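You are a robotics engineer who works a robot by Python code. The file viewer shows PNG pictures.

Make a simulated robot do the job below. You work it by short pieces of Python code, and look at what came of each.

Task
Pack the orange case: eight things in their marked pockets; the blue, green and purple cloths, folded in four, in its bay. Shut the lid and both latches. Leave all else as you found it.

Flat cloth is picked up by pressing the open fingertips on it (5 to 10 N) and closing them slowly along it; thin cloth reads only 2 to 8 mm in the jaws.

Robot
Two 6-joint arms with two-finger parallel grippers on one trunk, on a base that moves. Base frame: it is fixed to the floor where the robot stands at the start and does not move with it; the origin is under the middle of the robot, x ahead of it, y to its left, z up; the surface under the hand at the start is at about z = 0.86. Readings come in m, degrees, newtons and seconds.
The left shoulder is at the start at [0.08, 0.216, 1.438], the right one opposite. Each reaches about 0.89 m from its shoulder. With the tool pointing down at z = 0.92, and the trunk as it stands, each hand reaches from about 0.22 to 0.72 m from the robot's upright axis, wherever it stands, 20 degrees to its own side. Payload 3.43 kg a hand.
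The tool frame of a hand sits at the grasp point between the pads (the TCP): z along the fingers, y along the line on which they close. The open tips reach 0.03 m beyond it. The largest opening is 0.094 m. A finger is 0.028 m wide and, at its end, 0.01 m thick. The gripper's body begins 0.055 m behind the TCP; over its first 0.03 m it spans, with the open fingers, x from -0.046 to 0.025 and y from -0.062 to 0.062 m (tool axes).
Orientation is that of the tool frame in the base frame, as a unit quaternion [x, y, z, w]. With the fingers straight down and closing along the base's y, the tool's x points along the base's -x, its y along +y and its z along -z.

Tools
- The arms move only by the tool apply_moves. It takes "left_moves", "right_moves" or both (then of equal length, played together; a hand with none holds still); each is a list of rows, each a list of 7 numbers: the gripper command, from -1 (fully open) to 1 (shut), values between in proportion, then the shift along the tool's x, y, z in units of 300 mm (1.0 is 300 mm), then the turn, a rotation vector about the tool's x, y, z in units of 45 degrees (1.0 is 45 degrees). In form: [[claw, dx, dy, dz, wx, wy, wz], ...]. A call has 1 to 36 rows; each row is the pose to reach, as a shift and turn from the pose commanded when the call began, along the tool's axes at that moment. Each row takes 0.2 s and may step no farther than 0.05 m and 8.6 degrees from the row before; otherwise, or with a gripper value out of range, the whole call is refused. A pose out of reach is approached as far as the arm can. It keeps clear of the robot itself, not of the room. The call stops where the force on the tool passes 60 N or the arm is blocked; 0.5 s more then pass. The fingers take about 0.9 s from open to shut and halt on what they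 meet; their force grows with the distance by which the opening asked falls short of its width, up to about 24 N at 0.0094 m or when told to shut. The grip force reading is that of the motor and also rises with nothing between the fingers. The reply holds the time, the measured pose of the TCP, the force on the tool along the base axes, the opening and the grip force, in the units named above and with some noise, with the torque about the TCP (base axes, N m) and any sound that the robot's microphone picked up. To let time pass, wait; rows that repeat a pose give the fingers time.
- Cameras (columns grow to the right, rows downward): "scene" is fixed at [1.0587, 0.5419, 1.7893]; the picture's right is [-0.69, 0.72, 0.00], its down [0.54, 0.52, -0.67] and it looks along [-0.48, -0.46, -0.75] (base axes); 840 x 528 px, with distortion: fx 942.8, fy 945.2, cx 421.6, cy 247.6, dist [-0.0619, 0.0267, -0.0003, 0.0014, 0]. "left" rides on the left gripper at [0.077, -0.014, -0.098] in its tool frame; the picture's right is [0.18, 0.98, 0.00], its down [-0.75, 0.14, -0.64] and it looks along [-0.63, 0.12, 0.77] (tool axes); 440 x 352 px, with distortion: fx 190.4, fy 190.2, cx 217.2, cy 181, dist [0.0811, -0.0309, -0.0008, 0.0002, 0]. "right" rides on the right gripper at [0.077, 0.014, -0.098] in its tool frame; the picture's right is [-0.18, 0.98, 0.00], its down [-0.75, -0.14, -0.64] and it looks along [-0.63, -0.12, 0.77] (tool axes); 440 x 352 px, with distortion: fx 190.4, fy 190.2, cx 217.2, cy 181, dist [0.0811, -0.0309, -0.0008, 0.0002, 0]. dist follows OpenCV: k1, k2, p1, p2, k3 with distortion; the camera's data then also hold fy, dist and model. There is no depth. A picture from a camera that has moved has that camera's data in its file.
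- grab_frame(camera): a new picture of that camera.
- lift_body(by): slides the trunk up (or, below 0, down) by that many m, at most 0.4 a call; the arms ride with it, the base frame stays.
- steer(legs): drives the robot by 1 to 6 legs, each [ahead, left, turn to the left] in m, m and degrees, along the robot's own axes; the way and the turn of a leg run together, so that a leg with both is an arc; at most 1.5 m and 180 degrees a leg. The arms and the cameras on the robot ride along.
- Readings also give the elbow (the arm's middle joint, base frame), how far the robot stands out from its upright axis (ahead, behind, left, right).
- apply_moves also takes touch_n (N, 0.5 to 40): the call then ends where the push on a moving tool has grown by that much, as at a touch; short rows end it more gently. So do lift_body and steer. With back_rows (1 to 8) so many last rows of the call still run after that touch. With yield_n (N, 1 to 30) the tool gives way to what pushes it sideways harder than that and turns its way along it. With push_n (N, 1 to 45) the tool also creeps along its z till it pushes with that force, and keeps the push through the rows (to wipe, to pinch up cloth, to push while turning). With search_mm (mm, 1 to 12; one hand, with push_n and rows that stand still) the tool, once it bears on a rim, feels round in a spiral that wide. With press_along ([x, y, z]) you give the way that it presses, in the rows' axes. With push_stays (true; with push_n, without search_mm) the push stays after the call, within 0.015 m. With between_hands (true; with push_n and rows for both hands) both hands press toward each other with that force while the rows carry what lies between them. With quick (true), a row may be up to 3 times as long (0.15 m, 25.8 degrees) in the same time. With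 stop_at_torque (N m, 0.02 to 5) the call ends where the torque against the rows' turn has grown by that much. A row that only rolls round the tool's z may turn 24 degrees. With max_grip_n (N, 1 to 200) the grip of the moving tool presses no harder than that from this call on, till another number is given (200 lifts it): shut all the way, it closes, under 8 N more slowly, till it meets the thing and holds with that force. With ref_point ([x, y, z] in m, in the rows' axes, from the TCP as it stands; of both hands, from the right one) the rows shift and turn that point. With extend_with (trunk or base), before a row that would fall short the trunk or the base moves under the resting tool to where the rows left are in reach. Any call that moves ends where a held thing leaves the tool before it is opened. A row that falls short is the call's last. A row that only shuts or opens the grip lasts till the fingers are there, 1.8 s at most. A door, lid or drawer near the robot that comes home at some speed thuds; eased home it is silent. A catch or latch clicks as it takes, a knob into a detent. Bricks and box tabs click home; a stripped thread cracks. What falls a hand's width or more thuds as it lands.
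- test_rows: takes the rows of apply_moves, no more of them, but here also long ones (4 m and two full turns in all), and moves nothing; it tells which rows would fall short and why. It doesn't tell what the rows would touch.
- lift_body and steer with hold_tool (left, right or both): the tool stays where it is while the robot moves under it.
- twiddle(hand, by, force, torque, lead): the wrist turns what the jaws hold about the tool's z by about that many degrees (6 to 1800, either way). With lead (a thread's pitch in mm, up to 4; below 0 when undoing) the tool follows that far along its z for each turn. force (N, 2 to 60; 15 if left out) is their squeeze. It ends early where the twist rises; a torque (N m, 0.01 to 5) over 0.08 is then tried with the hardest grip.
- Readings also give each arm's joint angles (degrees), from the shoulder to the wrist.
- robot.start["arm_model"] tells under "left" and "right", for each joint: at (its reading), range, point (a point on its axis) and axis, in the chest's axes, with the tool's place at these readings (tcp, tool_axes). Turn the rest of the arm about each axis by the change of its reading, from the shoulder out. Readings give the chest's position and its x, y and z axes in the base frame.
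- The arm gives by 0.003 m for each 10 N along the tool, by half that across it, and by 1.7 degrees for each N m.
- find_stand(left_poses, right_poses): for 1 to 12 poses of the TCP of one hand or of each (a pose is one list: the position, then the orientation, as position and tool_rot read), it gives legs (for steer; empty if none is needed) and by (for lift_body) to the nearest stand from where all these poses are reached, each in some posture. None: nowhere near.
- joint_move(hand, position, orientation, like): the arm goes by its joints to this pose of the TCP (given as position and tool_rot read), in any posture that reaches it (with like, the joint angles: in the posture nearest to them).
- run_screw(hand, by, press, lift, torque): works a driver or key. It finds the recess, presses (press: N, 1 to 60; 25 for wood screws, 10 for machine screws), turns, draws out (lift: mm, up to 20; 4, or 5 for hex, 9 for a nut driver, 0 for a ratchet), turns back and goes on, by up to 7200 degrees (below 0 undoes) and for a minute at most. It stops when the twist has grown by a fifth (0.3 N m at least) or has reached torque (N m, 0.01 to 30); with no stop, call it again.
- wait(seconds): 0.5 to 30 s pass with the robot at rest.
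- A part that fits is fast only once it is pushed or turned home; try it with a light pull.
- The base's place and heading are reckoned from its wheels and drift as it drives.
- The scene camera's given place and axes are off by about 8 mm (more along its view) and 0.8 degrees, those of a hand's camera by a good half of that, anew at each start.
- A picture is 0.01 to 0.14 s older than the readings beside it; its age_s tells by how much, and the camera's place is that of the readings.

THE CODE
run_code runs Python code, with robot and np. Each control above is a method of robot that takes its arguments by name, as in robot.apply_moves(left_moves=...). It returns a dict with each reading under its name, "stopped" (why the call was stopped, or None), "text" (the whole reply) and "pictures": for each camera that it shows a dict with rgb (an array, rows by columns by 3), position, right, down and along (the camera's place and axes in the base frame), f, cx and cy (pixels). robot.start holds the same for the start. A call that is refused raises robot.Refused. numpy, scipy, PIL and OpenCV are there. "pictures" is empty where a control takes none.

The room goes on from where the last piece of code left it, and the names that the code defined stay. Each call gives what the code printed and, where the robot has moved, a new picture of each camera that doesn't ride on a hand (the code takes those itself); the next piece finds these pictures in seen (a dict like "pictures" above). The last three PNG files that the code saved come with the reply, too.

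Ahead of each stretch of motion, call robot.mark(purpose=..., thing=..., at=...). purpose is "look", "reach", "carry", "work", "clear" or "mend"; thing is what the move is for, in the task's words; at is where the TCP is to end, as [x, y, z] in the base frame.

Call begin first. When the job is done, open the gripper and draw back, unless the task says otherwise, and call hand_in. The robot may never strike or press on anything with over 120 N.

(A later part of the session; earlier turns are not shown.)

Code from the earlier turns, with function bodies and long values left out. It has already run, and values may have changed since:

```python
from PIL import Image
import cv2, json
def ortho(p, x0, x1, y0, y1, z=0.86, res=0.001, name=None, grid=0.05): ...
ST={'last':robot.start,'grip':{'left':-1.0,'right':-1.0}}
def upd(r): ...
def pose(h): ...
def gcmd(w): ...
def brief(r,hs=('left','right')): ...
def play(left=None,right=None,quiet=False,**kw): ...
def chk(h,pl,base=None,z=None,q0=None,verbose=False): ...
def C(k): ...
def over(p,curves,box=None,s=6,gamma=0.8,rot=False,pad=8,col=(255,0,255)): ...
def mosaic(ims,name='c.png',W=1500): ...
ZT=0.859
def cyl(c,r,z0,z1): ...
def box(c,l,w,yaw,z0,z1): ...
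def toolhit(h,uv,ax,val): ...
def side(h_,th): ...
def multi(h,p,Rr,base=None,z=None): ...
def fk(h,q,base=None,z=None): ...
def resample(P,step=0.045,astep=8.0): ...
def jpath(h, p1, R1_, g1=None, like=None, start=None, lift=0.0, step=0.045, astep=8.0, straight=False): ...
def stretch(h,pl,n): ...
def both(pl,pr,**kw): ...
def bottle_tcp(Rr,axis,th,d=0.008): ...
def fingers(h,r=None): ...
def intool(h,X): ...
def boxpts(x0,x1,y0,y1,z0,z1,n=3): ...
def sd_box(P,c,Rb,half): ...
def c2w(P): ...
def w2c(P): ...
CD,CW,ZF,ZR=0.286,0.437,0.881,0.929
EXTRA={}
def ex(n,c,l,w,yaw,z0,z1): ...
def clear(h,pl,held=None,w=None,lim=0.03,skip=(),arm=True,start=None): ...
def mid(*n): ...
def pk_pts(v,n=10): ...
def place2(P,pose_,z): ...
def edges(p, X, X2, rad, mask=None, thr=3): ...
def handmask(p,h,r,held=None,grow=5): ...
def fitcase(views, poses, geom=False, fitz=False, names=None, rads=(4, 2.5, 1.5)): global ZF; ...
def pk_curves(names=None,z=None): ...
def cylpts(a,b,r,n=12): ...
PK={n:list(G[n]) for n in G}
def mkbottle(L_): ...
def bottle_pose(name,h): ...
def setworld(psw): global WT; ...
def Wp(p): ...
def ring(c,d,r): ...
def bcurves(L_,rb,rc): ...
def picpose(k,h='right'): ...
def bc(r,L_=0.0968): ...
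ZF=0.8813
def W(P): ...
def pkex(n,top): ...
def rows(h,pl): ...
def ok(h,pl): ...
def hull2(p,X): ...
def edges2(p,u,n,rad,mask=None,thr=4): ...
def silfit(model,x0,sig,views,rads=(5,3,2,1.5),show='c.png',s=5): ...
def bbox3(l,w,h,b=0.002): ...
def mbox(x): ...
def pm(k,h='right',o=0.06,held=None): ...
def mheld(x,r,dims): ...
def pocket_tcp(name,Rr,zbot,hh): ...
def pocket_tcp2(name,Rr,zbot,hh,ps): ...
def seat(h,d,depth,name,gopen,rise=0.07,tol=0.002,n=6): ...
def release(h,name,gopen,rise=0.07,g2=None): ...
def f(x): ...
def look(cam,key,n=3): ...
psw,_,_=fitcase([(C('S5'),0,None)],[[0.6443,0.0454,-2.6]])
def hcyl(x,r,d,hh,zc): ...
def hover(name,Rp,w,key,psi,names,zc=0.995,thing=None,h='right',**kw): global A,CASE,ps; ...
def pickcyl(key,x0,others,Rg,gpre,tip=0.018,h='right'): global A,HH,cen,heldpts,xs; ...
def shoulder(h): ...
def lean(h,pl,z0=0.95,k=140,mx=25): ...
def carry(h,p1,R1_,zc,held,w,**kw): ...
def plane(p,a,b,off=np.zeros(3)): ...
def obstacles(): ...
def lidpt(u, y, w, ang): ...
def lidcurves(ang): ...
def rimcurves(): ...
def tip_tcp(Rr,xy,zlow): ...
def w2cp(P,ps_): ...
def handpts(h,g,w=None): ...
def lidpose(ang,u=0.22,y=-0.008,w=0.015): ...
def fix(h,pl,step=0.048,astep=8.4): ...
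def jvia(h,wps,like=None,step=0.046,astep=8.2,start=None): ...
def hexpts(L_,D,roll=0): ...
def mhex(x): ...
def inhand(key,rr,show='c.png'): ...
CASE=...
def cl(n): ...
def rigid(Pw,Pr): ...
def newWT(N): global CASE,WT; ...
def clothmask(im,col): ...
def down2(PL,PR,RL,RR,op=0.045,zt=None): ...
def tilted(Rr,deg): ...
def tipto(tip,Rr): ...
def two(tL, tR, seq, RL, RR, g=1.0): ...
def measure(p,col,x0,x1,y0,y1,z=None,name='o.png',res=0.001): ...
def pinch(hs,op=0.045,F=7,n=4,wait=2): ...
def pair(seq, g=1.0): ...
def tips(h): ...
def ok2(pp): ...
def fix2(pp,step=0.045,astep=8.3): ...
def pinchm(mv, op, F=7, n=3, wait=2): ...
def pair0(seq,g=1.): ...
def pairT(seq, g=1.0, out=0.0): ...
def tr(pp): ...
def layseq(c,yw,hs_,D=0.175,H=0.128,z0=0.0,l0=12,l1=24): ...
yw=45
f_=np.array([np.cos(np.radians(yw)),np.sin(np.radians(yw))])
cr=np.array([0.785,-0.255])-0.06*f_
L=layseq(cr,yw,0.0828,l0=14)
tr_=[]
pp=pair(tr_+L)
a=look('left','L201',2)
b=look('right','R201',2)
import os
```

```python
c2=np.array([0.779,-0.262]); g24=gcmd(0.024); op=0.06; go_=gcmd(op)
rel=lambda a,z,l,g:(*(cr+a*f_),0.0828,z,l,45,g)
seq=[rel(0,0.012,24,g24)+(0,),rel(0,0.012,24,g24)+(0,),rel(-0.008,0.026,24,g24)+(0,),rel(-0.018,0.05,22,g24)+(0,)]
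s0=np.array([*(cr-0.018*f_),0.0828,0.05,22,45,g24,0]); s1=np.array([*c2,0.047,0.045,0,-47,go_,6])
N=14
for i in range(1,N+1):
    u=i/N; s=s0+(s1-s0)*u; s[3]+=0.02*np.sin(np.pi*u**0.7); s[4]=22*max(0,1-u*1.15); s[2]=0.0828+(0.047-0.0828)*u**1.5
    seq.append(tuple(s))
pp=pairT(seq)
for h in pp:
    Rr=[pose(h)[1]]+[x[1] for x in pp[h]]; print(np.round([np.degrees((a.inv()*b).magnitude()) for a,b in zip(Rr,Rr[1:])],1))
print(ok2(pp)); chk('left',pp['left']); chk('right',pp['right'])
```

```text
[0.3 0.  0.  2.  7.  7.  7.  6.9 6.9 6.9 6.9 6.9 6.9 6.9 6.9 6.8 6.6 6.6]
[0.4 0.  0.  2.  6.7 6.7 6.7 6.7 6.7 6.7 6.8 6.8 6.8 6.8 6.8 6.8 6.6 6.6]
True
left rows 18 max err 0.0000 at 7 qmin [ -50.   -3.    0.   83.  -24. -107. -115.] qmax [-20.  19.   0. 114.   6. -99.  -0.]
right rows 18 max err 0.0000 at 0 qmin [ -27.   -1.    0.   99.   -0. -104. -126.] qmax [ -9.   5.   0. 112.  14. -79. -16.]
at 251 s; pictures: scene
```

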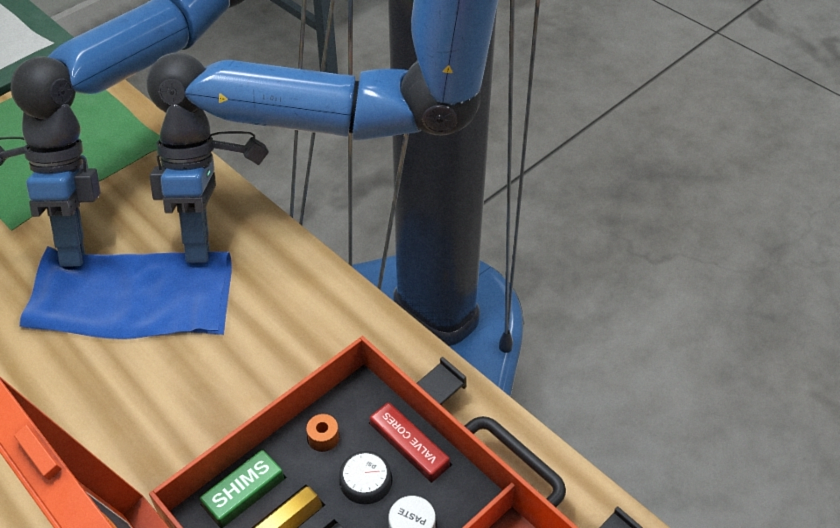

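```python
robot.mark(purpose='reach',thing='blue cloth',at=[float(x) for x in pp['right'][-1][0]])
r=play(**pp)
a=look('left','L202',3); b=look('right','R202',3); s=look('scene','S202',3)
def orth3(keys,x0,x1,y0,y1,z,res=0.0006,name='o.png'):
    ims=[]
    for k in keys:
        p=Wp(C(k)) if k[0]=='S' else C(k)
        ortho(p,x0,x1,y0,y1,z=z,res=res,name='/tmp/_t.png'); ims.append(np.array(Image.open('/tmp/_t.png')))
    os.remove('/tmp/_t.png'); mosaic(ims,name,W=1900)
def raw2(*keys,name='c.png',s=1.7): mosaic([cv2.resize(C(k)['rgb'],None,fx=s,fy=s,interpolation=cv2.INTER_CUBIC) for k in keys],name,W=1600)
orth3(['L202','R202','S202'],0.61,0.95,-0.44,-0.09,ZT+.003); raw2('L202','R202')
```

```text
t=255.2 stopped=None
 left p=[0.8158, -0.2281, 0.9339] q=[0.929, 0.367, -0.049, 0.018] F=[0.9, -0.2, -2.4] open=0.0608 gf=0.1 j=[-19.8, 19.3, 0.0, 82.6, 5.4, -104.7, -115.2]
 right p=[0.7442, -0.2953, 0.9335] q=[-0.364, 0.93, 0.019, 0.046] F=[0.8, -1.4, -1.4] open=0.0605 gf=0.1 j=[-26.9, 5.3, 0.0, 101.5, 1.7, -101.3, -16.1]
  >left joints allow a turn about the tool's z of: [50.0, -280.0]
  >right joints allow a turn about the tool's z of: [180.0, -150.0]
at 255 s; pictures: scene, o.png, c.png
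```

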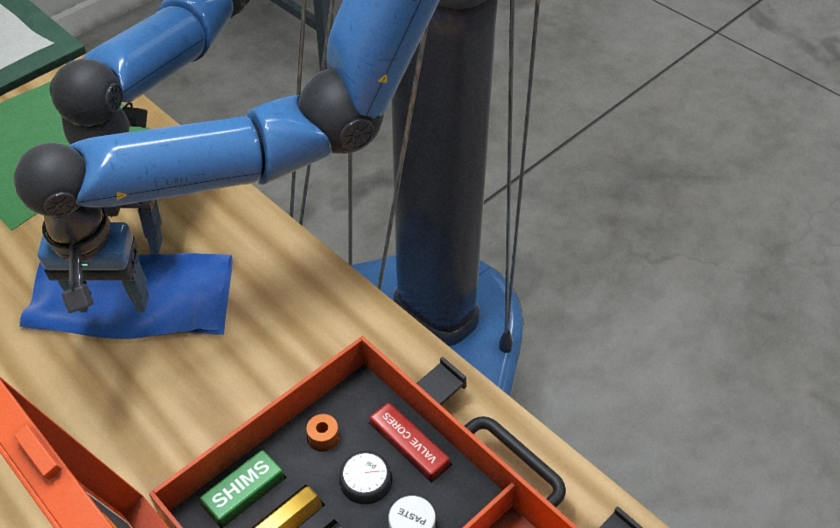

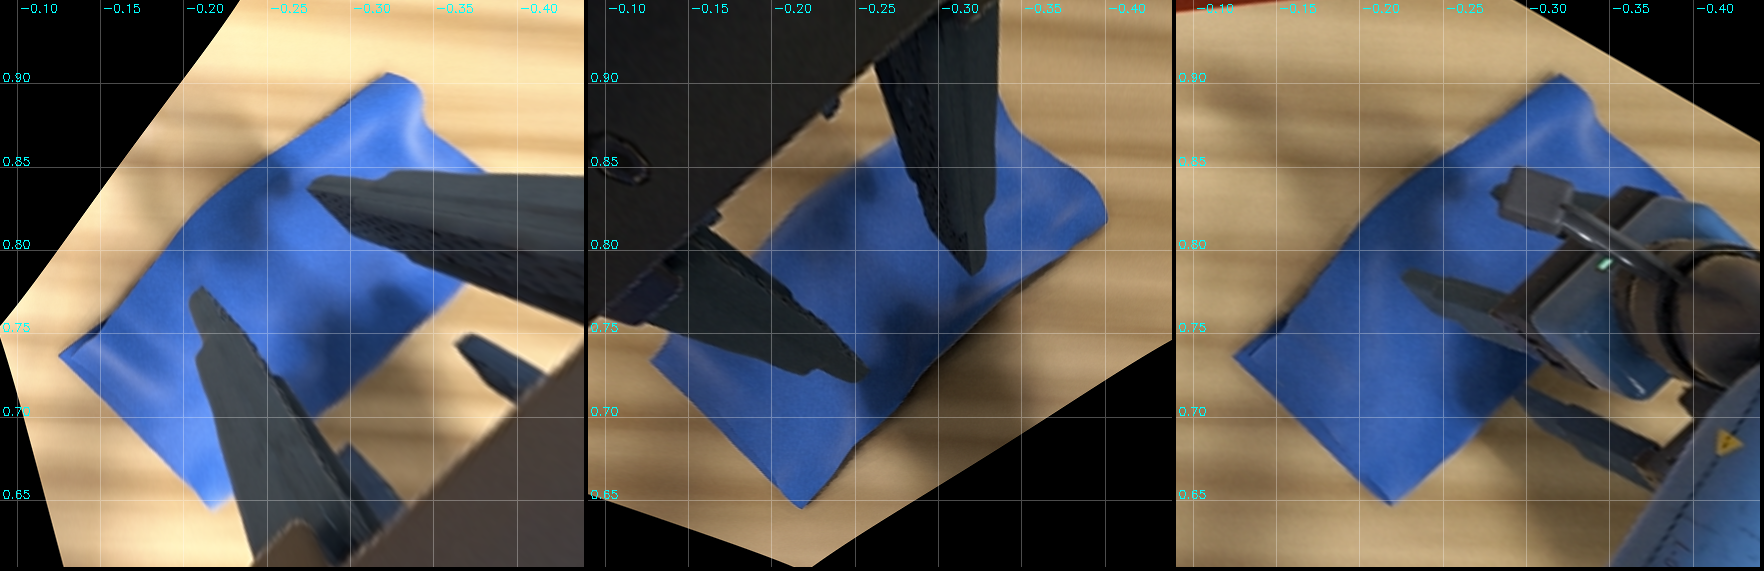

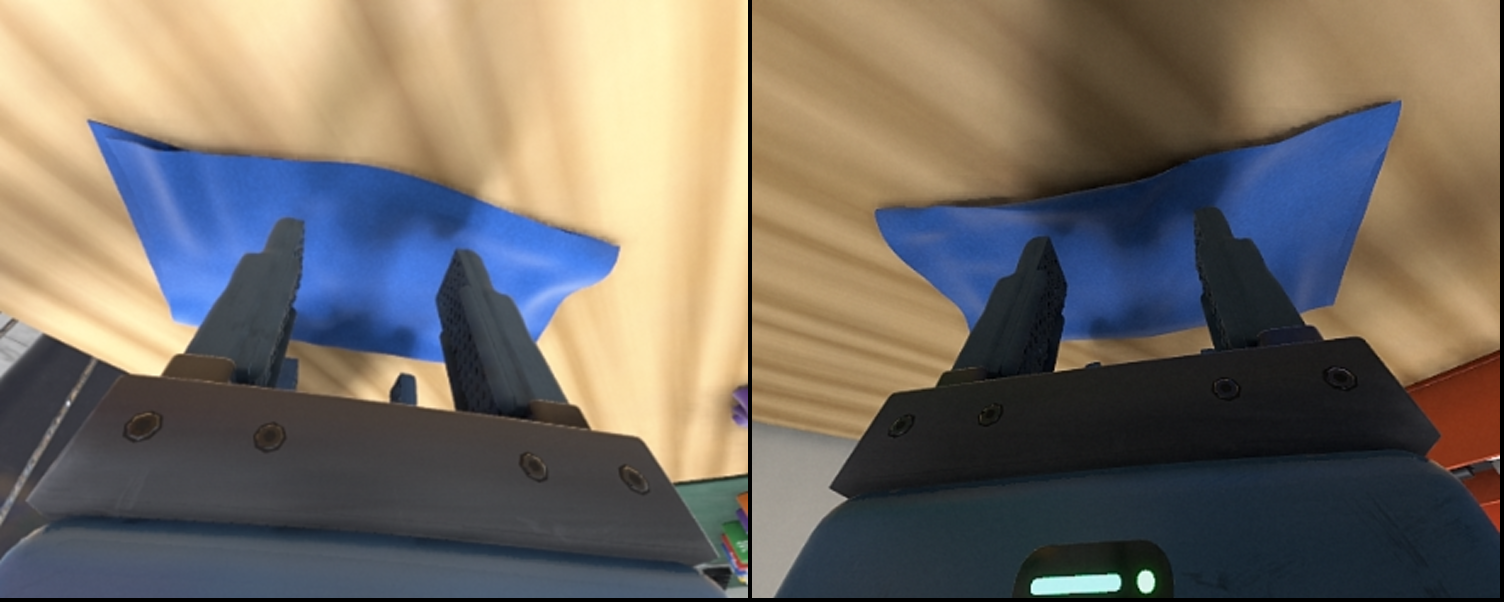

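```python
m2=np.array([0.778,-0.2645]); y2=-47.5; H2=0.0435
pp=pairT([(*m2,0.045,0.022,0,y2,go_,7),(*m2,H2,0.0075,0,y2,go_,7)])
print(ok2(pp))
robot.mark(purpose='reach',thing='blue cloth',at=[float(x) for x in pp['right'][-1][0]])
r=play(**pp)
robot.mark(purpose='work',thing='blue cloth',at=[float(x) for x in pp['right'][-1][0]])
r=pinch(('left','right'),op=0.06,F=7,n=6,wait=2)
a=look('left','L203',2); b=look('right','R203',2); s=look('scene','S203',2); raw2('L203','R203')
```

```text
True
t=257.1 stopped=None
 left p=[0.8133, -0.2323, 0.8962] q=[0.931, 0.359, -0.056, 0.022] F=[0.6, 0.4, -1.4] open=0.0597 gf=0.1 j=[-20.0, 19.0, 0.0, 76.2, 6.3, -98.2, -116.4]
 right p=[0.7432, -0.2961, 0.8964] q=[-0.362, 0.93, 0.022, 0.058] F=[-0.4, -1.2, 0.1] open=0.0597 gf=0.0 j=[-26.8, 3.7, 0.0, 96.7, 1.9, -93.6, -16.1]
  >left joints allow a turn about the tool's z of: [50.0, -150.0]
  >right joints allow a turn about the tool's z of: [150.0, -150.0]
t=261.0 stopped=None
 left p=[0.8123, -0.2342, 0.8937] q=[0.932, 0.359, -0.053, 0.026] F=[0.4, 0.0, 7.0] open=0.0039 gf=21.7 j=[-20.2, 18.9, 0.0, 75.8, 6.3, -97.2, -116.3]
 right p=[0.7439, -0.2945, 0.8934] q=[-0.362, 0.93, 0.021, 0.057] F=[-1.3, -0.8, 6.6] open=0.0047 gf=24.5 j=[-26.9, 4.1, 0.0, 95.6, 1.9, -93.0, -16.0]
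  >left joints allow a turn about the tool's z of: [50.0, -150.0]
  >right joints allow a turn about the tool's z of: [150.0, -150.0]
at 261 s; pictures: scene, c.png
```

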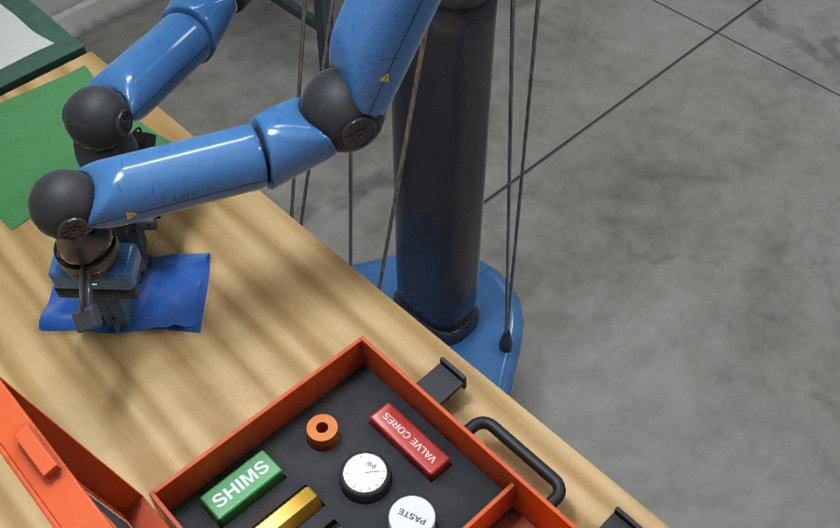

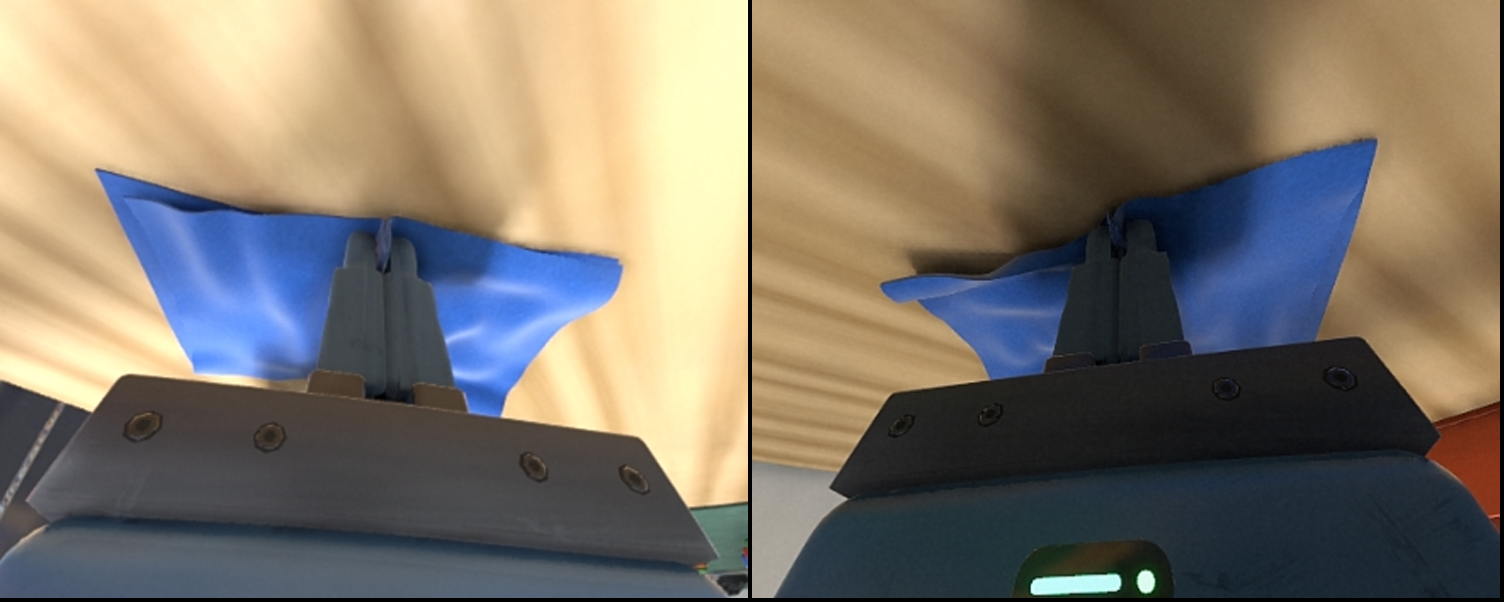

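```python
pp=pairT([(*m2,H2,0.014,0,y2),(*m2,H2,0.028,0.5,y2),(*m2,H2,0.042,1,y2)],out=7)
robot.mark(purpose='work',thing='blue cloth',at=[float(x) for x in pp['right'][-1][0]])
r=play(**pp)
a=look('left','L204',2); b=look('right','R204',2); s=look('scene','S204',2); raw2('L204','R204')
```

```text
t=262.1 stopped=None
 left p=[0.8119, -0.2319, 0.9267] q=[0.93, 0.362, -0.06, 0.028] F=[-2.7, -1.7, -2.1] open=0.0039 gf=21.5 j=[-19.7, 18.9, 0.0, 81.8, 7.2, -103.6, -115.7]
 right p=[0.7442, -0.2955, 0.9269] q=[-0.362, 0.93, 0.015, 0.06] F=[1.9, 0.9, -1.9] open=0.0039 gf=23.7 j=[-27.2, 4.2, 0.0, 101.5, 1.1, -98.6, -15.8]
  >left joints allow a turn about the tool's z of: [50.0, -280.0]
  >right joints allow a turn about the tool's z of: [150.0, -150.0]
at 262 s; pictures: scene, c.png
```

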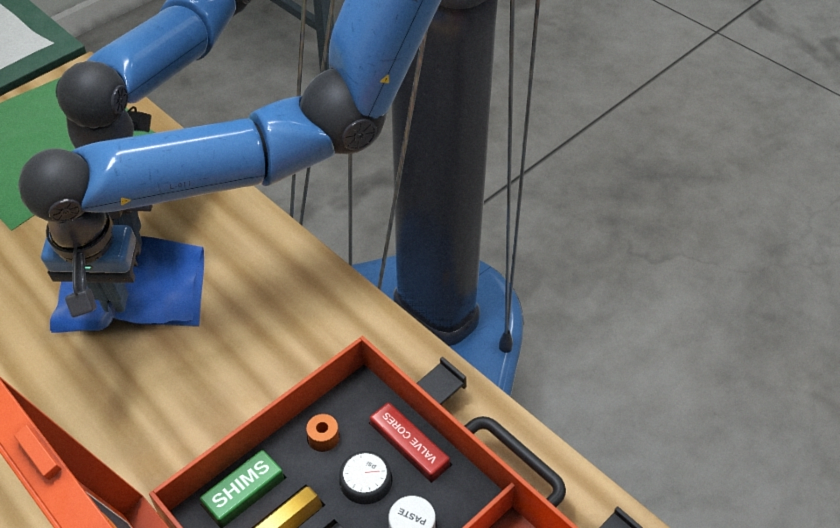

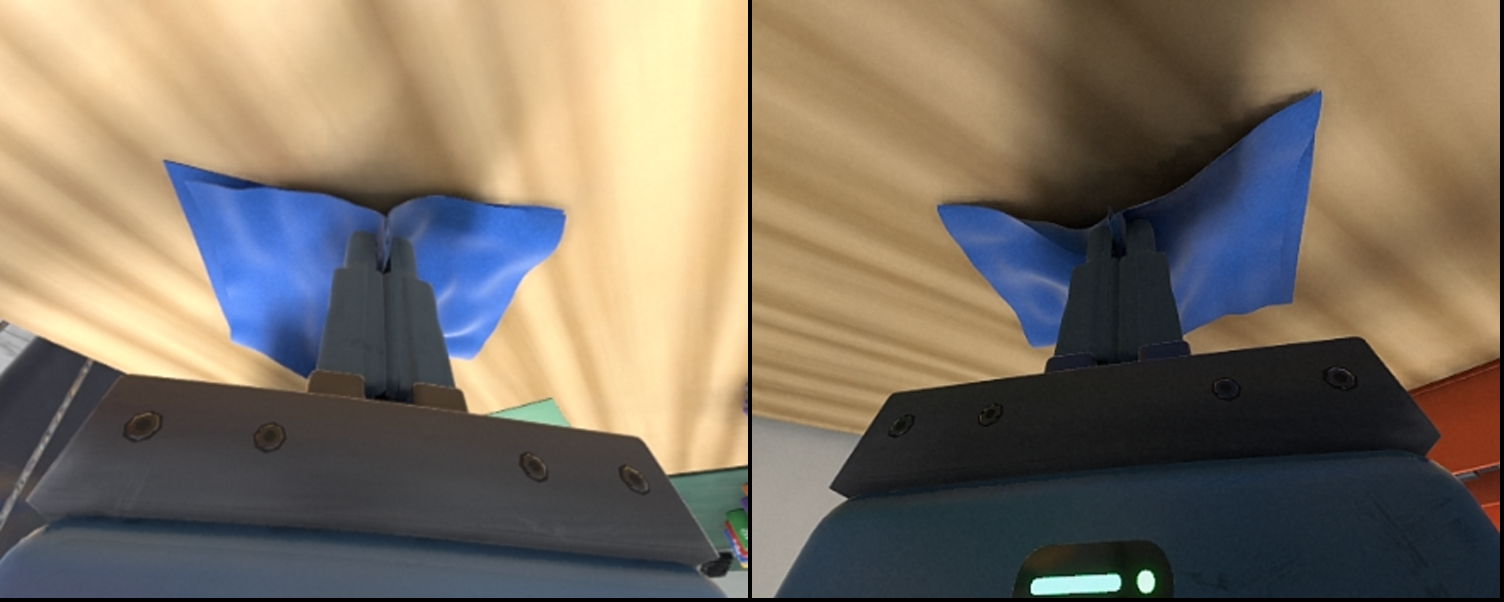

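```python
EXTRA.pop('purple',None)
def bayseq(z0=0.005,xe=0.092,D=0.15,H=0.112,yc=0.338,l0=13,l1=19):
    c=c2w([xe,yc,0])[:2]; return layseq(c,CASE['yaw'],H2,D=D,H=H,z0=z0,l0=l0,l1=l1)
BS=bayseq(); yw=CASE['yaw']
B=(0.33,0.10,-0.5); b0=np.array(ST['last']['robot x, y, heading'])
pre=[(*c2w([0.215,0.24,0])[:2],H2,0.205,16,yw),(*c2w([0.235,0.31,0])[:2],H2,0.20,14,yw),(*c2w([0.245,0.338,0])[:2],H2,0.17,13,yw)]
pb=pairT(pre+BS,out=7)
for h in pb:
    chk(h,pb[h],base=B,q0=[0,20,0,80,0,-100,-90 if h=='left' else 90] if False else None,verbose=True)
    clear(h,pb[h],arm=False,start=pb[h][0],w=0.004)
print(np.round(np.array(pre+BS),3))
```

```text
[0.875 0.315 1.093] [   4.   18.    0.  114.   10. -115.  -93.] 0.0033
[0.9   0.383 1.088] [  13.   23.    0.  104.   12. -115. -100.] 0.0018
[0.912 0.411 1.058] [  16.   24.    0.   97.   11. -111. -104.] 0.0
[0.909 0.411 1.013] [  16.   21.    0.   93.   11. -104. -106.] 0.0
[0.894 0.412 1.001] [  16.   18.    0.   95.   11. -103. -106.] 0.0
[0.879 0.413 0.988] [  17.   15.    0.   97.   11. -102. -107.] 0.0
[0.862 0.414 0.971] [  18.   12.    0.   99.   12.  -99. -108.] 0.0
[0.842 0.415 0.953] [  19.    8.    0.  101.   12.  -96. -110.] 0.0
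[0.822 0.416 0.936] [  20.    4.    0.  102.   13.  -93. -112.] 0.0
[0.801 0.417 0.921] [  22.   -0.    0.  104.   14.  -91. -114.] 0.0
[0.781 0.418 0.91 ] [  24.   -4.    0.  105.   14.  -88. -116.] 0.0
[0.766 0.419 0.904] [  25.   -6.    0.  107.   15.  -87. -118.] 0.0
[0.757 0.419 0.904] [  26.   -7.    0.  108.   15.  -87. -119.] 0.0
left rows 13 max err 0.0033 at 0 qmin [   4.   -7.    0.   93.   10. -115. -119.] qmax [ 26.  24.   0. 114.  15. -87. -93.]
clearance mm: fing-table 11@11, body-leftw 18@12, body-front 20@12, fing-leftw 28@11 | rows 13
[0.87  0.22  1.093] [ -38.   32.    0.   90.   -5. -105.  -52.] 0.0
[0.895 0.289 1.088] [-42.  43.   0.  70.  -5. -98. -48.] 0.0
[0.907 0.317 1.058] [-43.  48.   0.  55.  -4. -89. -46.] 0.0
[0.904 0.317 1.013] [-43.  47.   0.  49.  -4. -81. -45.] 0.0
[0.889 0.318 1.001] [-44.  44.   0.  52.  -5. -82. -44.] 0.0
[0.874 0.318 0.988] [-45.  41.   0.  55.  -5. -81. -43.] 0.0
[0.857 0.319 0.971] [-47.  38.   0.  57.  -6. -80. -41.] 0.0
[0.837 0.32  0.953] [-49.  35.   0.  59.  -8. -79. -39.] 0.0
[0.817 0.322 0.936] [-50.  32.   0.  61.  -9. -77. -37.] 0.0
[0.796 0.323 0.921] [-53.  30.   0.  62. -10. -76. -35.] 0.0
[0.776 0.324 0.91 ] [-55.  27.   0.  64. -12. -75. -32.] 0.0
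[0.76  0.325 0.904] [-56.  25.   0.  66. -13. -75. -31.] 0.0
[0.751 0.325 0.904] [-57.  25.   0.  67. -13. -76. -30.] 0.0
right rows 13 max err 0.0000 at 4 qmin [ -57.   25.    0.   49.  -13. -105.  -52.] qmax [-38.  48.   0.  90.  -4. -75. -30.]
clearance mm: fing-table 11@11, body-front 20@12, body-divider 28@12 | rows 13
[[ 0.881  0.267  0.044  0.205 16.    -3.153]
 [ 0.905  0.336  0.044  0.2   14.    -3.153]
 [ 0.916  0.363  0.044  0.17  13.    -3.153]
 [ 0.913  0.363  0.044  0.125 13.    -3.153]
 [ 0.898  0.364  0.044  0.113 13.    -3.153]
 [ 0.883  0.365  0.044  0.1   13.6   -3.153]
 [ 0.867  0.366  0.044  0.083 14.5   -3.153]
 [ 0.848  0.367  0.044  0.065 15.52  -3.153]
 [ 0.828  0.368  0.044  0.049 16.48  -3.153]
 [ 0.807  0.369  0.044  0.034 17.5   -3.153]
 [ 0.788  0.37   0.044  0.022 18.52  -3.153]
 [ 0.773  0.371  0.044  0.017 19.    -3.153]
 [ 0.764  0.372  0.044  0.017 19.    -3.153]]
at 262 s; pictures: none, as the robot has not moved
```

```python
seq=[(*m2,H2,0.065,2,y2),(*m2,H2,0.09,3,y2),(m2[0]+.002,m2[1]+.002,H2,0.112,5,y2+2)]
s0=np.array(seq[-1]); s1=np.array([0.885,-0.11,H2,0.207,17,yw])
N=8
for i in range(1,N+1):
    u=i/N; e=0.5-0.5*np.cos(np.pi*u); e=0.6*e+0.4*u; s=s0+(s1-s0)*e; s[3]=s0[3]+(s1[3]-s0[3])*(1-(1-u)**1.6); s[4]=5+12*(1-(1-u)**2); seq.append(tuple(s))
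pp=pairT(seq,out=7); print(np.round(np.array(seq),3)); print(ok2(pp)); chk('left',pp['left']); chk('right',pp['right']); clear('left',pp['left'])
```

```text
[[  0.778  -0.264   0.044   0.065   2.    -47.5  ]
 [  0.778  -0.264   0.044   0.09    3.    -47.5  ]
 [  0.78   -0.262   0.044   0.112   5.    -45.5  ]
 [  0.788  -0.251   0.044   0.13    7.812 -42.416]
 [  0.8    -0.234   0.044   0.147  10.25  -37.544]
 [  0.815  -0.211   0.044   0.162  12.312 -31.305]
 [  0.832  -0.186   0.044   0.176  14.    -24.326]
 [  0.85   -0.161   0.044   0.187  15.312 -17.347]
 [  0.865  -0.139   0.044   0.197  16.25  -11.109]
 [  0.877  -0.121   0.044   0.204  16.812  -6.237]
 [  0.885  -0.11    0.044   0.207  17.     -3.153]]
True
left rows 11 max err 0.0000 at 2 qmin [ -20.   17.    0.   87.    7. -114. -115.] qmax [   3.   21.    0.  109.   12. -107.  -91.]
right rows 11 max err 0.0000 at 0 qmin [ -36.    5.    0.   87.   -9. -113.  -55.] qmax [ -28.   34.    0.  112.   -0. -103.  -15.]
clearance mm: all > 30 | rows 11
at 262 s; pictures: scene
```

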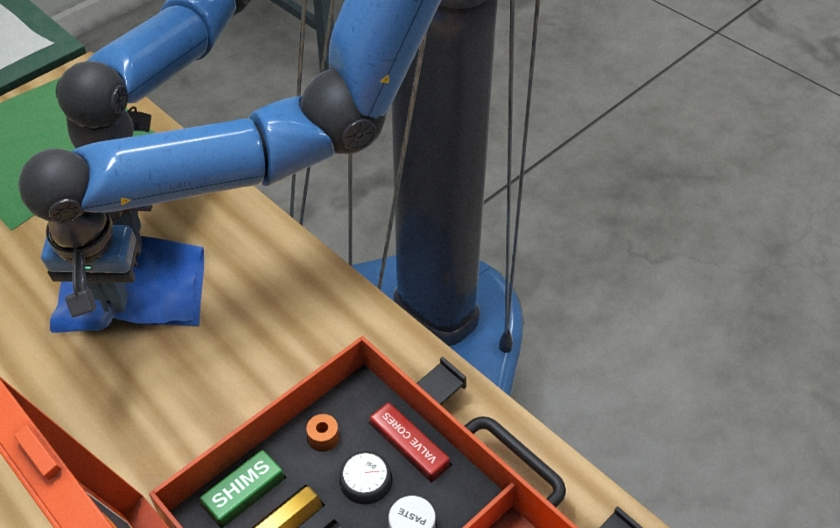

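```python
robot.mark(purpose='carry',thing='blue cloth',at=[float(x) for x in pp['right'][-1][0]])
r=play(**pp)
a=look('left','L205',1); b=look('right','R205',1); s=look('scene','S205',1); raw2('L205','R205')
Image.fromarray(s['rgb'][150:420,0:330]).resize((990,810),Image.LANCZOS).save('s.png')
```

```text
t=264.7 stopped=None
 left p=[0.8786, -0.0625, 1.0953] q=[0.724, 0.671, 0.06, 0.152] F=[-0.5, -4.3, -3.6] open=0.0035 gf=21.5 j=[2.5, 20.9, 0.0, 109.3, 9.3, -113.1, -91.3]
 right p=[0.8731, -0.1553, 1.0941] q=[-0.684, 0.713, -0.065, 0.143] F=[-0.4, 1.3, -1.3] open=0.0039 gf=23.8 j=[-35.9, 34.0, 0.0, 86.8, -5.0, -103.3, -54.3]
  >left joints allow a turn about the tool's z of: [80.0, -150.0]
  >right joints allow a turn about the tool's z of: [150.0, -110.0]
at 265 s; pictures: scene, c.png, s.png
```

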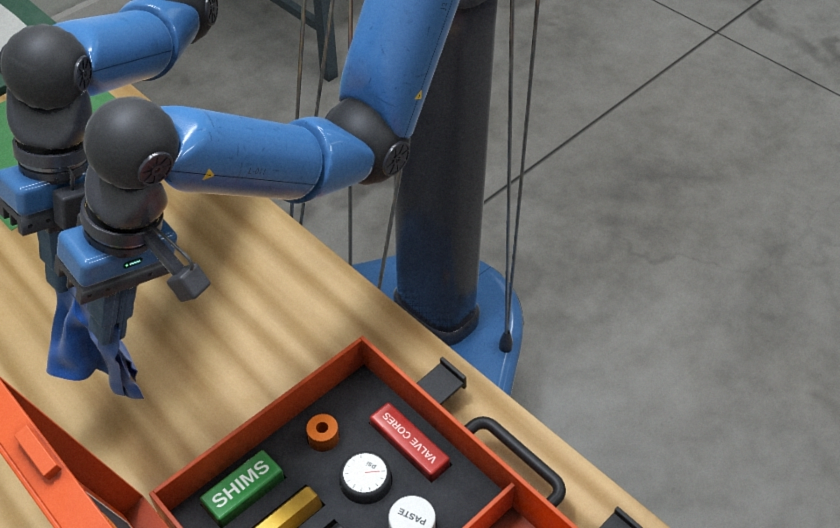

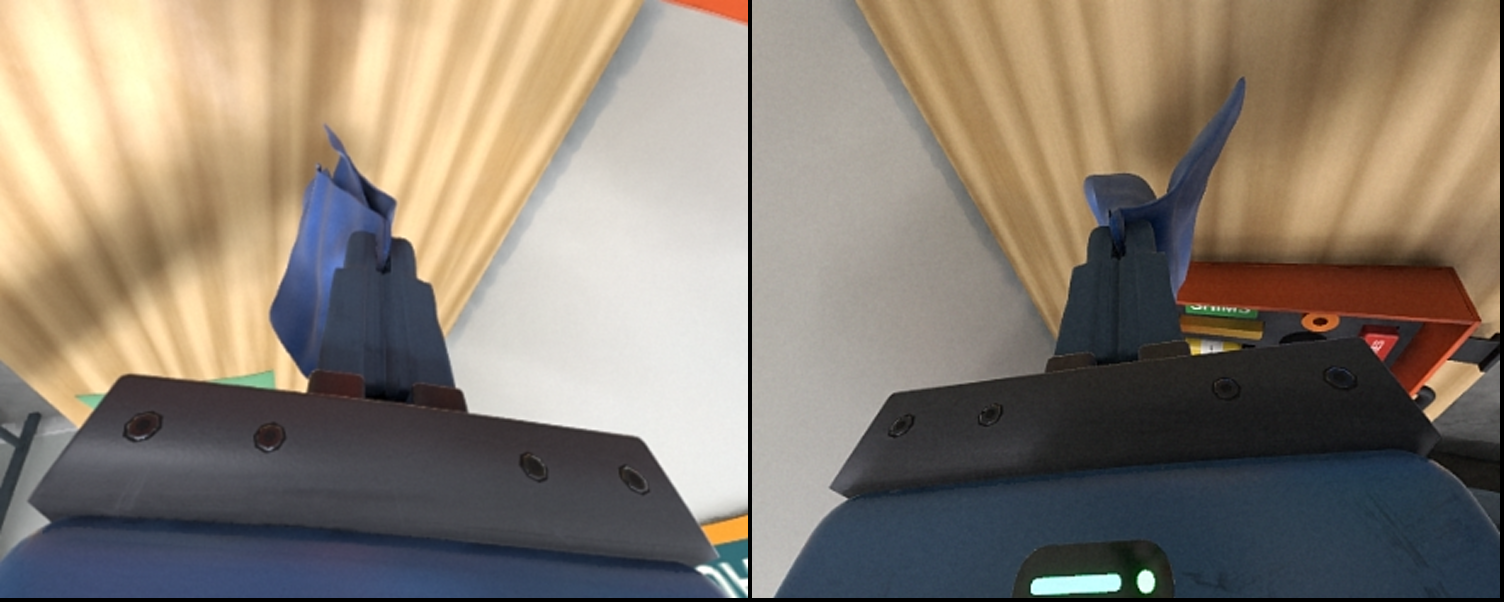

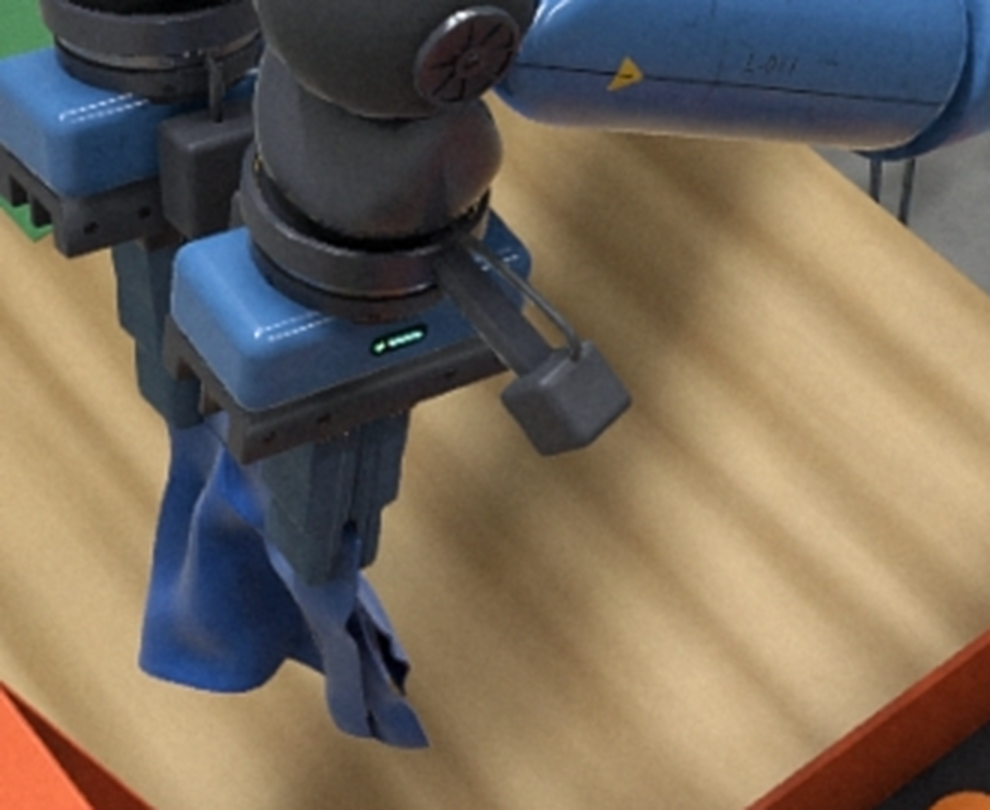

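```python
robot.mark(purpose='carry',thing='blue cloth',at=[0.885,0.213,1.094])
r=upd(robot.steer(legs=[[0.006,0.368,0]])); brief(r); print(r['robot x, y, heading'],r['chest position'])
a=look('left','L206',2); b=look('right','R206',2); s=look('scene','S206',2); raw2('L206','R206')
print(psw, CASE, PK)
```

```text
t=268.2 stopped=None
 left p=[0.8878, 0.3104, 1.0951] q=[0.725, 0.669, 0.059, 0.153] F=[-0.2, -4.3, -2.1] open=0.0035 gf=21.6 j=[2.6, 20.9, 0.0, 109.2, 9.3, -113.1, -91.4]
 right p=[0.882, 0.2174, 1.0937] q=[-0.682, 0.714, -0.065, 0.143] F=[-1.8, 0.2, -0.7] open=0.0039 gf=23.6 j=[-35.9, 34.0, 0.0, 86.7, -5.0, -103.1, -54.3]
[0.3153, 0.112, -0.7] [0.3148, 0.1125, 1.4385]
[[ 0.6443  0.0456 -2.6067]] {'o': array([0.6532, 0.0393]), 'yaw': np.float64(-3.1528759702193345)} {'shims': [np.float64(0.2042337054172867), np.float64(0.03919001328066855), np.float64(0.08687570094623027), np.float64(0.038253116090616324)], 'drift': [0.204, 0.095, 0.1066, 0.0333], 'degr': [0.204, 0.147, 0.0997, 0.0346], 'oil': [np.float64(0.20407628205160383), np.float64(0.2029562070502612), np.float64(0.1168341585310177), np.float64(0.03836252141660647)], 'valve': [np.float64(0.0361281824533568), np.float64(0.11875256427244615), np.float64(0.03213499876763328), np.float64(0.10203720597025163)], 'spacer': [np.float64(0.10073595030879759), np.float64(0.04718324530804455), np.float64(0.035909421109368844)], 'gauge': [np.float64(0.10069658891813613), np.float64(0.11883389608661245), np.float64(0.05680473504803087)], 'paste': [np.float64(0.10065120323541499), np.float64(0.19280844943337655), np.float64(0.050325997302267535)]}
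at 268 s; pictures: scene, c.png
```

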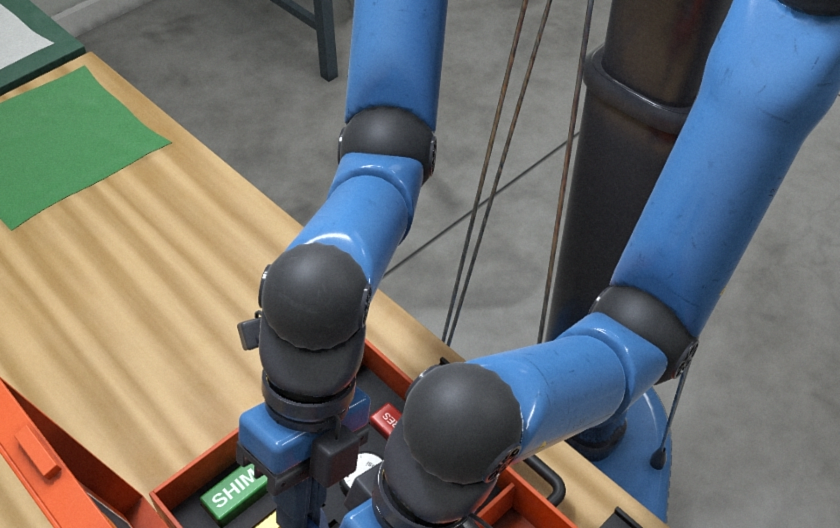

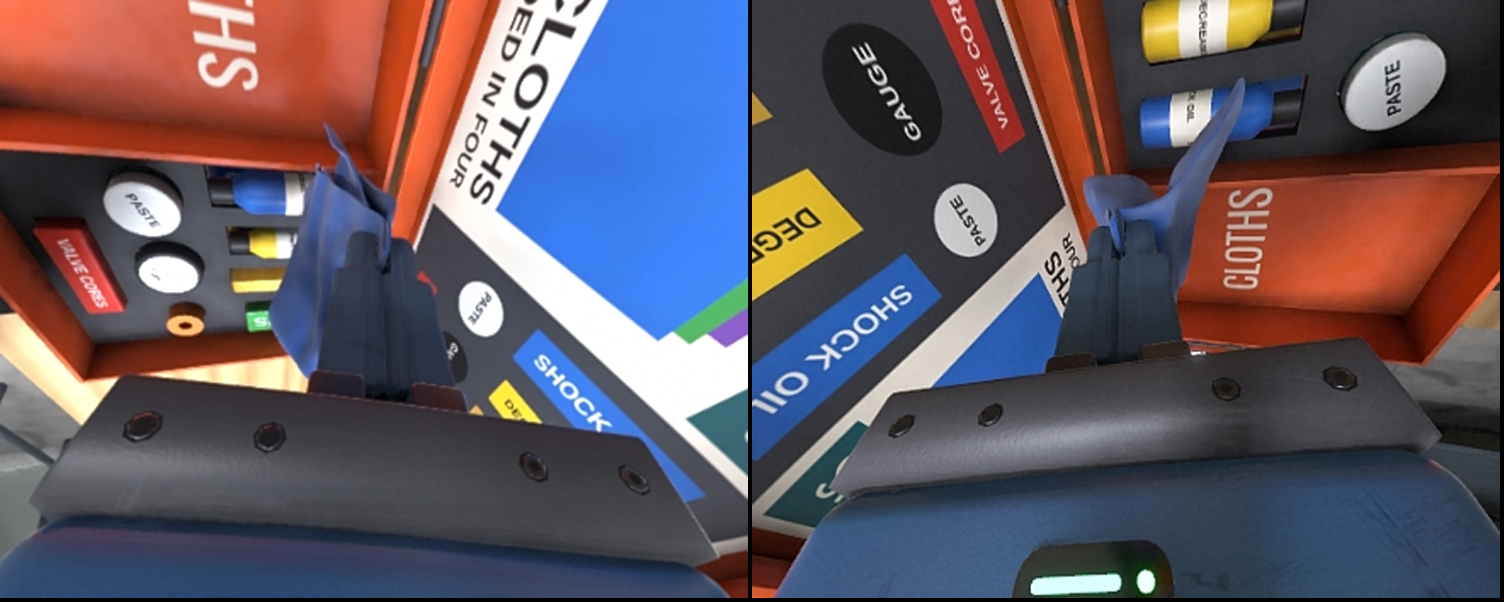

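```python
def baycurves():
    return [c2w([[0,0,ZR],[CD,0,ZR],[CD,CW,ZR],[0,CW,ZR],[0,0,ZR]]),c2w([[.004,.2445,.864],[.282,.2445,.864],[.282,.432,.864],[.004,.432,.864],[.004,.2445,.864]]),c2w([[.004,.242,.914],[.282,.242,.914]])]+[place2(pk_pts(np.array(PK[n]))[0],[*CASE['o'],CASE['yaw']],ZF) for n in PK]
def ovl(*keys,name='c.png',s=2.0,box=(0,0,440,260)): mosaic([over(C(k),baycurves(),box=box,s=s) for k in keys],name,W=1900)
ovl('L206','R206')
```

```text
at 268 s; pictures: c.png
```

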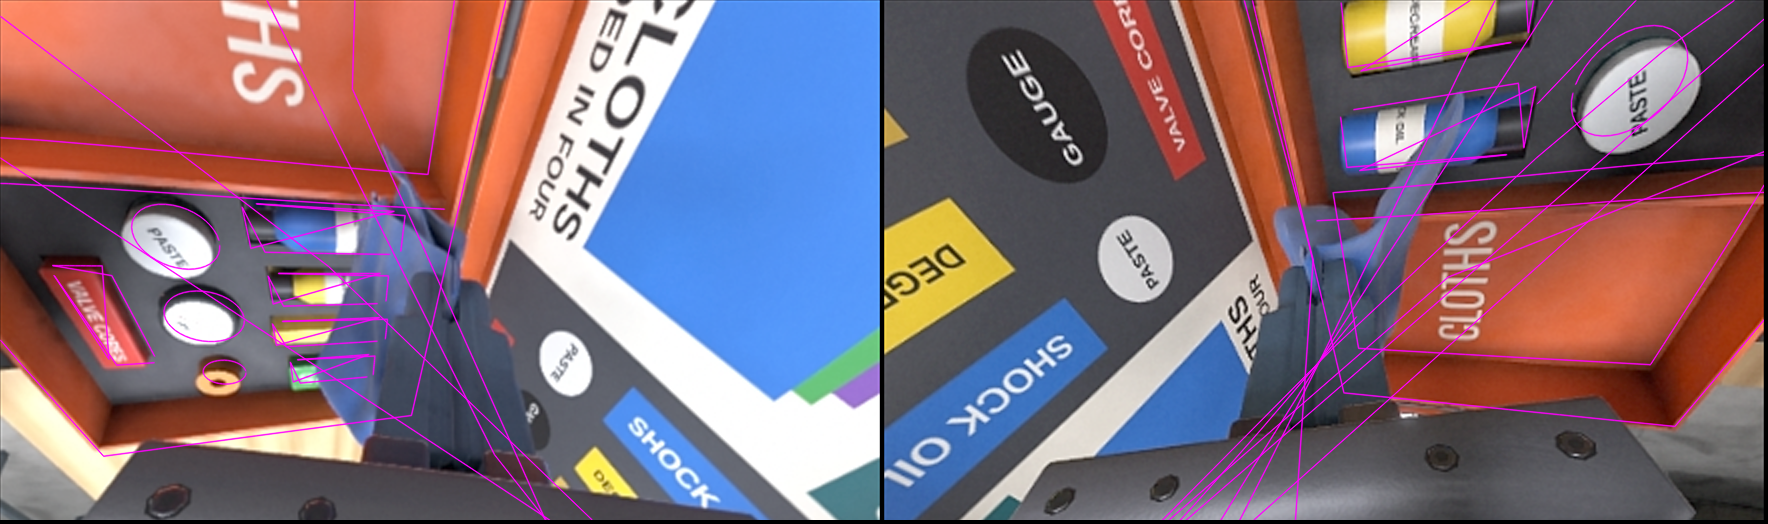

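```python
CASE=dict(o=CASE['o']+[0.003,0.002],yaw=CASE['yaw']); setworld(psw[0]); yw=CASE['yaw']
BS=bayseq(H=0.116,xe=0.088,D=0.152,yc=0.340)
pre=[(*c2w([0.228,0.262,0])[:2],H2,0.207,17,yw),(*c2w([0.234,0.295,0])[:2],H2,0.205,16,yw),(*c2w([0.24,0.325,0])[:2],H2,0.198,15,yw),(*c2w([0.243,0.338,0])[:2],H2,0.18,14,yw),(*c2w([0.244,0.340,0])[:2],H2,0.152,13,yw)]
print(w2c(tips('left')) if False else w2c([0.894,0.264,0]))
pb=pairT(pre+BS,out=7); assert ok2(pb)
for h in pb: clear(h,pb[h],w=0.004)
robot.mark(purpose='carry',thing='blue cloth',at=[float(x) for x in pb['right'][-1][0]])
r=play(**pb)
a=look('left','L207',2); b=look('right','R207',2); s=look('scene','S207',2); raw2('L207','R207')
```

```text
[0.2252 0.2354 0.    ]
clearance mm: fing-table 11@14, body-leftw 16@14, body-front 16@14, fing-leftw 26@14 | rows 15
clearance mm: fing-table 11@14, body-front 16@14, body-divider 29@14 | rows 15
t=271.6 stopped=None
 left p=[0.7559, 0.4218, 0.9052] q=[0.723, 0.668, 0.07, 0.162] F=[0.7, -2.2, 0.3] open=0.0039 gf=21.7 j=[24.1, -5.8, 0.0, 106.6, 14.8, -86.7, -116.7]
 right p=[0.751, 0.3293, 0.9049] q=[-0.684, 0.708, -0.078, 0.16] F=[1.4, 2.4, 0.2] open=0.0039 gf=23.8 j=[-55.7, 25.2, 0.0, 66.1, -12.6, -75.0, -31.8]
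  >left joints allow a turn about the tool's z of: [50.0, -150.0]
  >right joints allow a turn about the tool's z of: [150.0, -140.0]
at 272 s; pictures: scene, c.png
```

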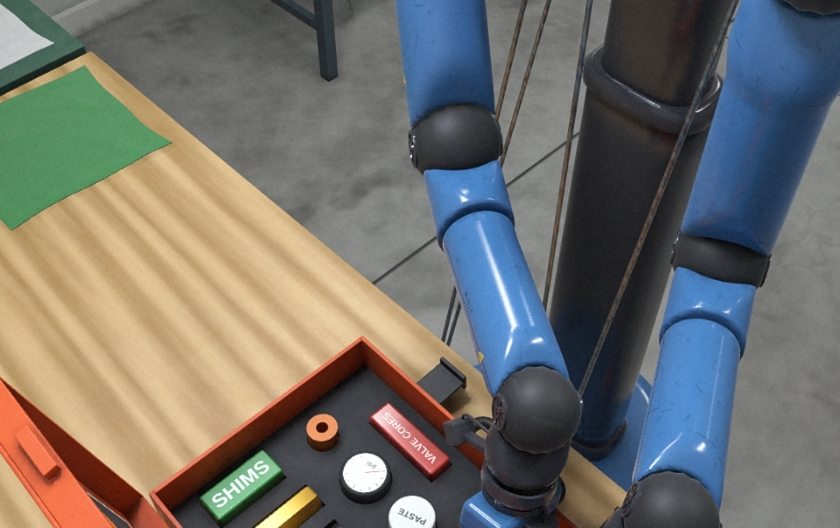

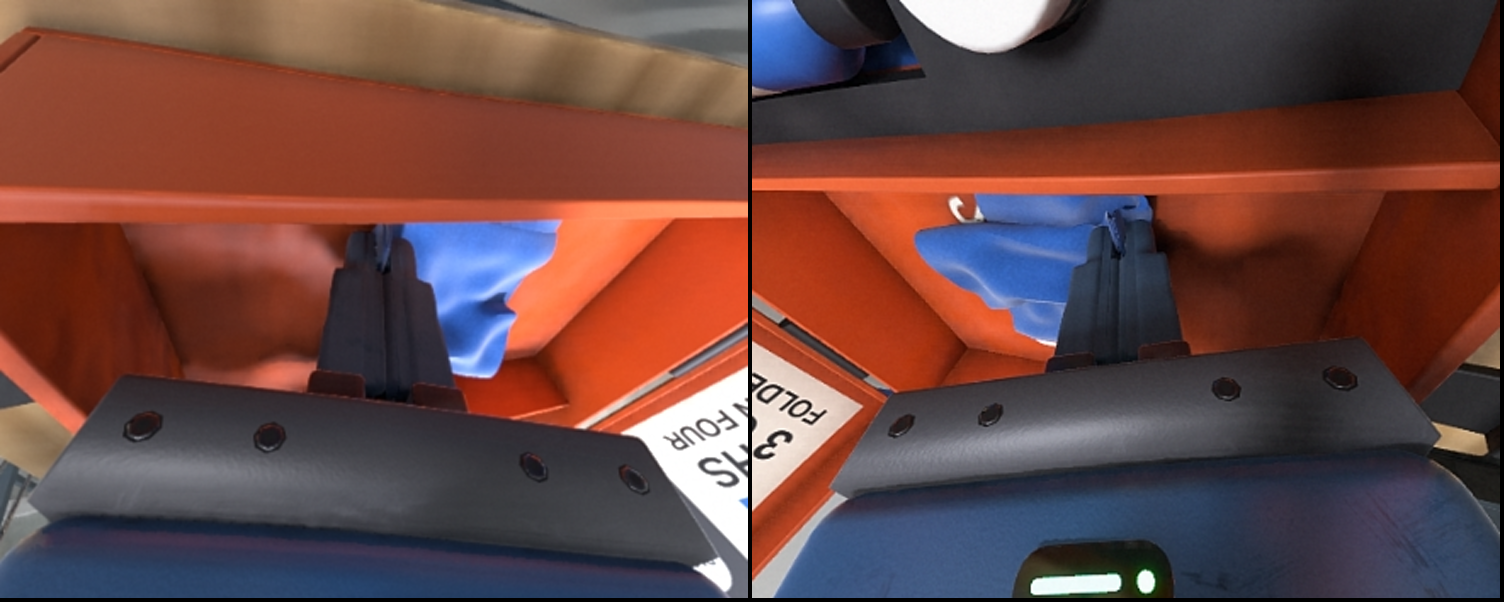

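```python
def bayrel(z0=0.005,xe=0.088,yc=0.340,g=None):
    g=gcmd(0.022) if g is None else g
    S=[(0,0.012,19),(0,0.012,19),(-0.008,0.022,19),(-0.019,0.034,18),(-0.03,0.05,17),(-0.034,0.075,16),(-0.022,0.105,16),(0.0,0.13,17),(0.03,0.15,17)]
    return [(*c2w([xe+a,yc,0])[:2],H2+(0 if z<0.08 else (z-0.08)*0.1),z0+z,l,CASE['yaw'],g) for a,z,l in S]
pb=pairT(bayrel(),out=7); print(ok2(pb))
for h in pb: clear(h,pb[h]); chk(h,pb[h])
```

```text
right hand would fall short: row 4, 5, 6 (row 4: the arm would meet the robot's body; short by 0.004 m and 0.0 degrees; another posture of the arm reaches the last pose; with extend_with the robot looks for a place from which the rows are in reach)
False
clearance mm: fing-table 8@0, body-leftw 16@1, body-front 16@1, fing-front 17@4, fing-leftw 26@0 | rows 9
left rows 9 max err 0.0000 at 5 qmin [  23.   -8.    0.  106.   14. -112. -117.] qmax [  26.    6.    0.  122.   15.  -87. -109.]
clearance mm: fing-table 8@0, body-front 16@0, fing-front 17@4, body-divider 29@0 | rows 9
right rows 9 max err 0.0000 at 8 qmin [-58.  23.   0.  66. -13. -97. -40.] qmax [-52.  31.   0.  85.  -9. -75. -31.]
at 272 s; pictures: scene
```

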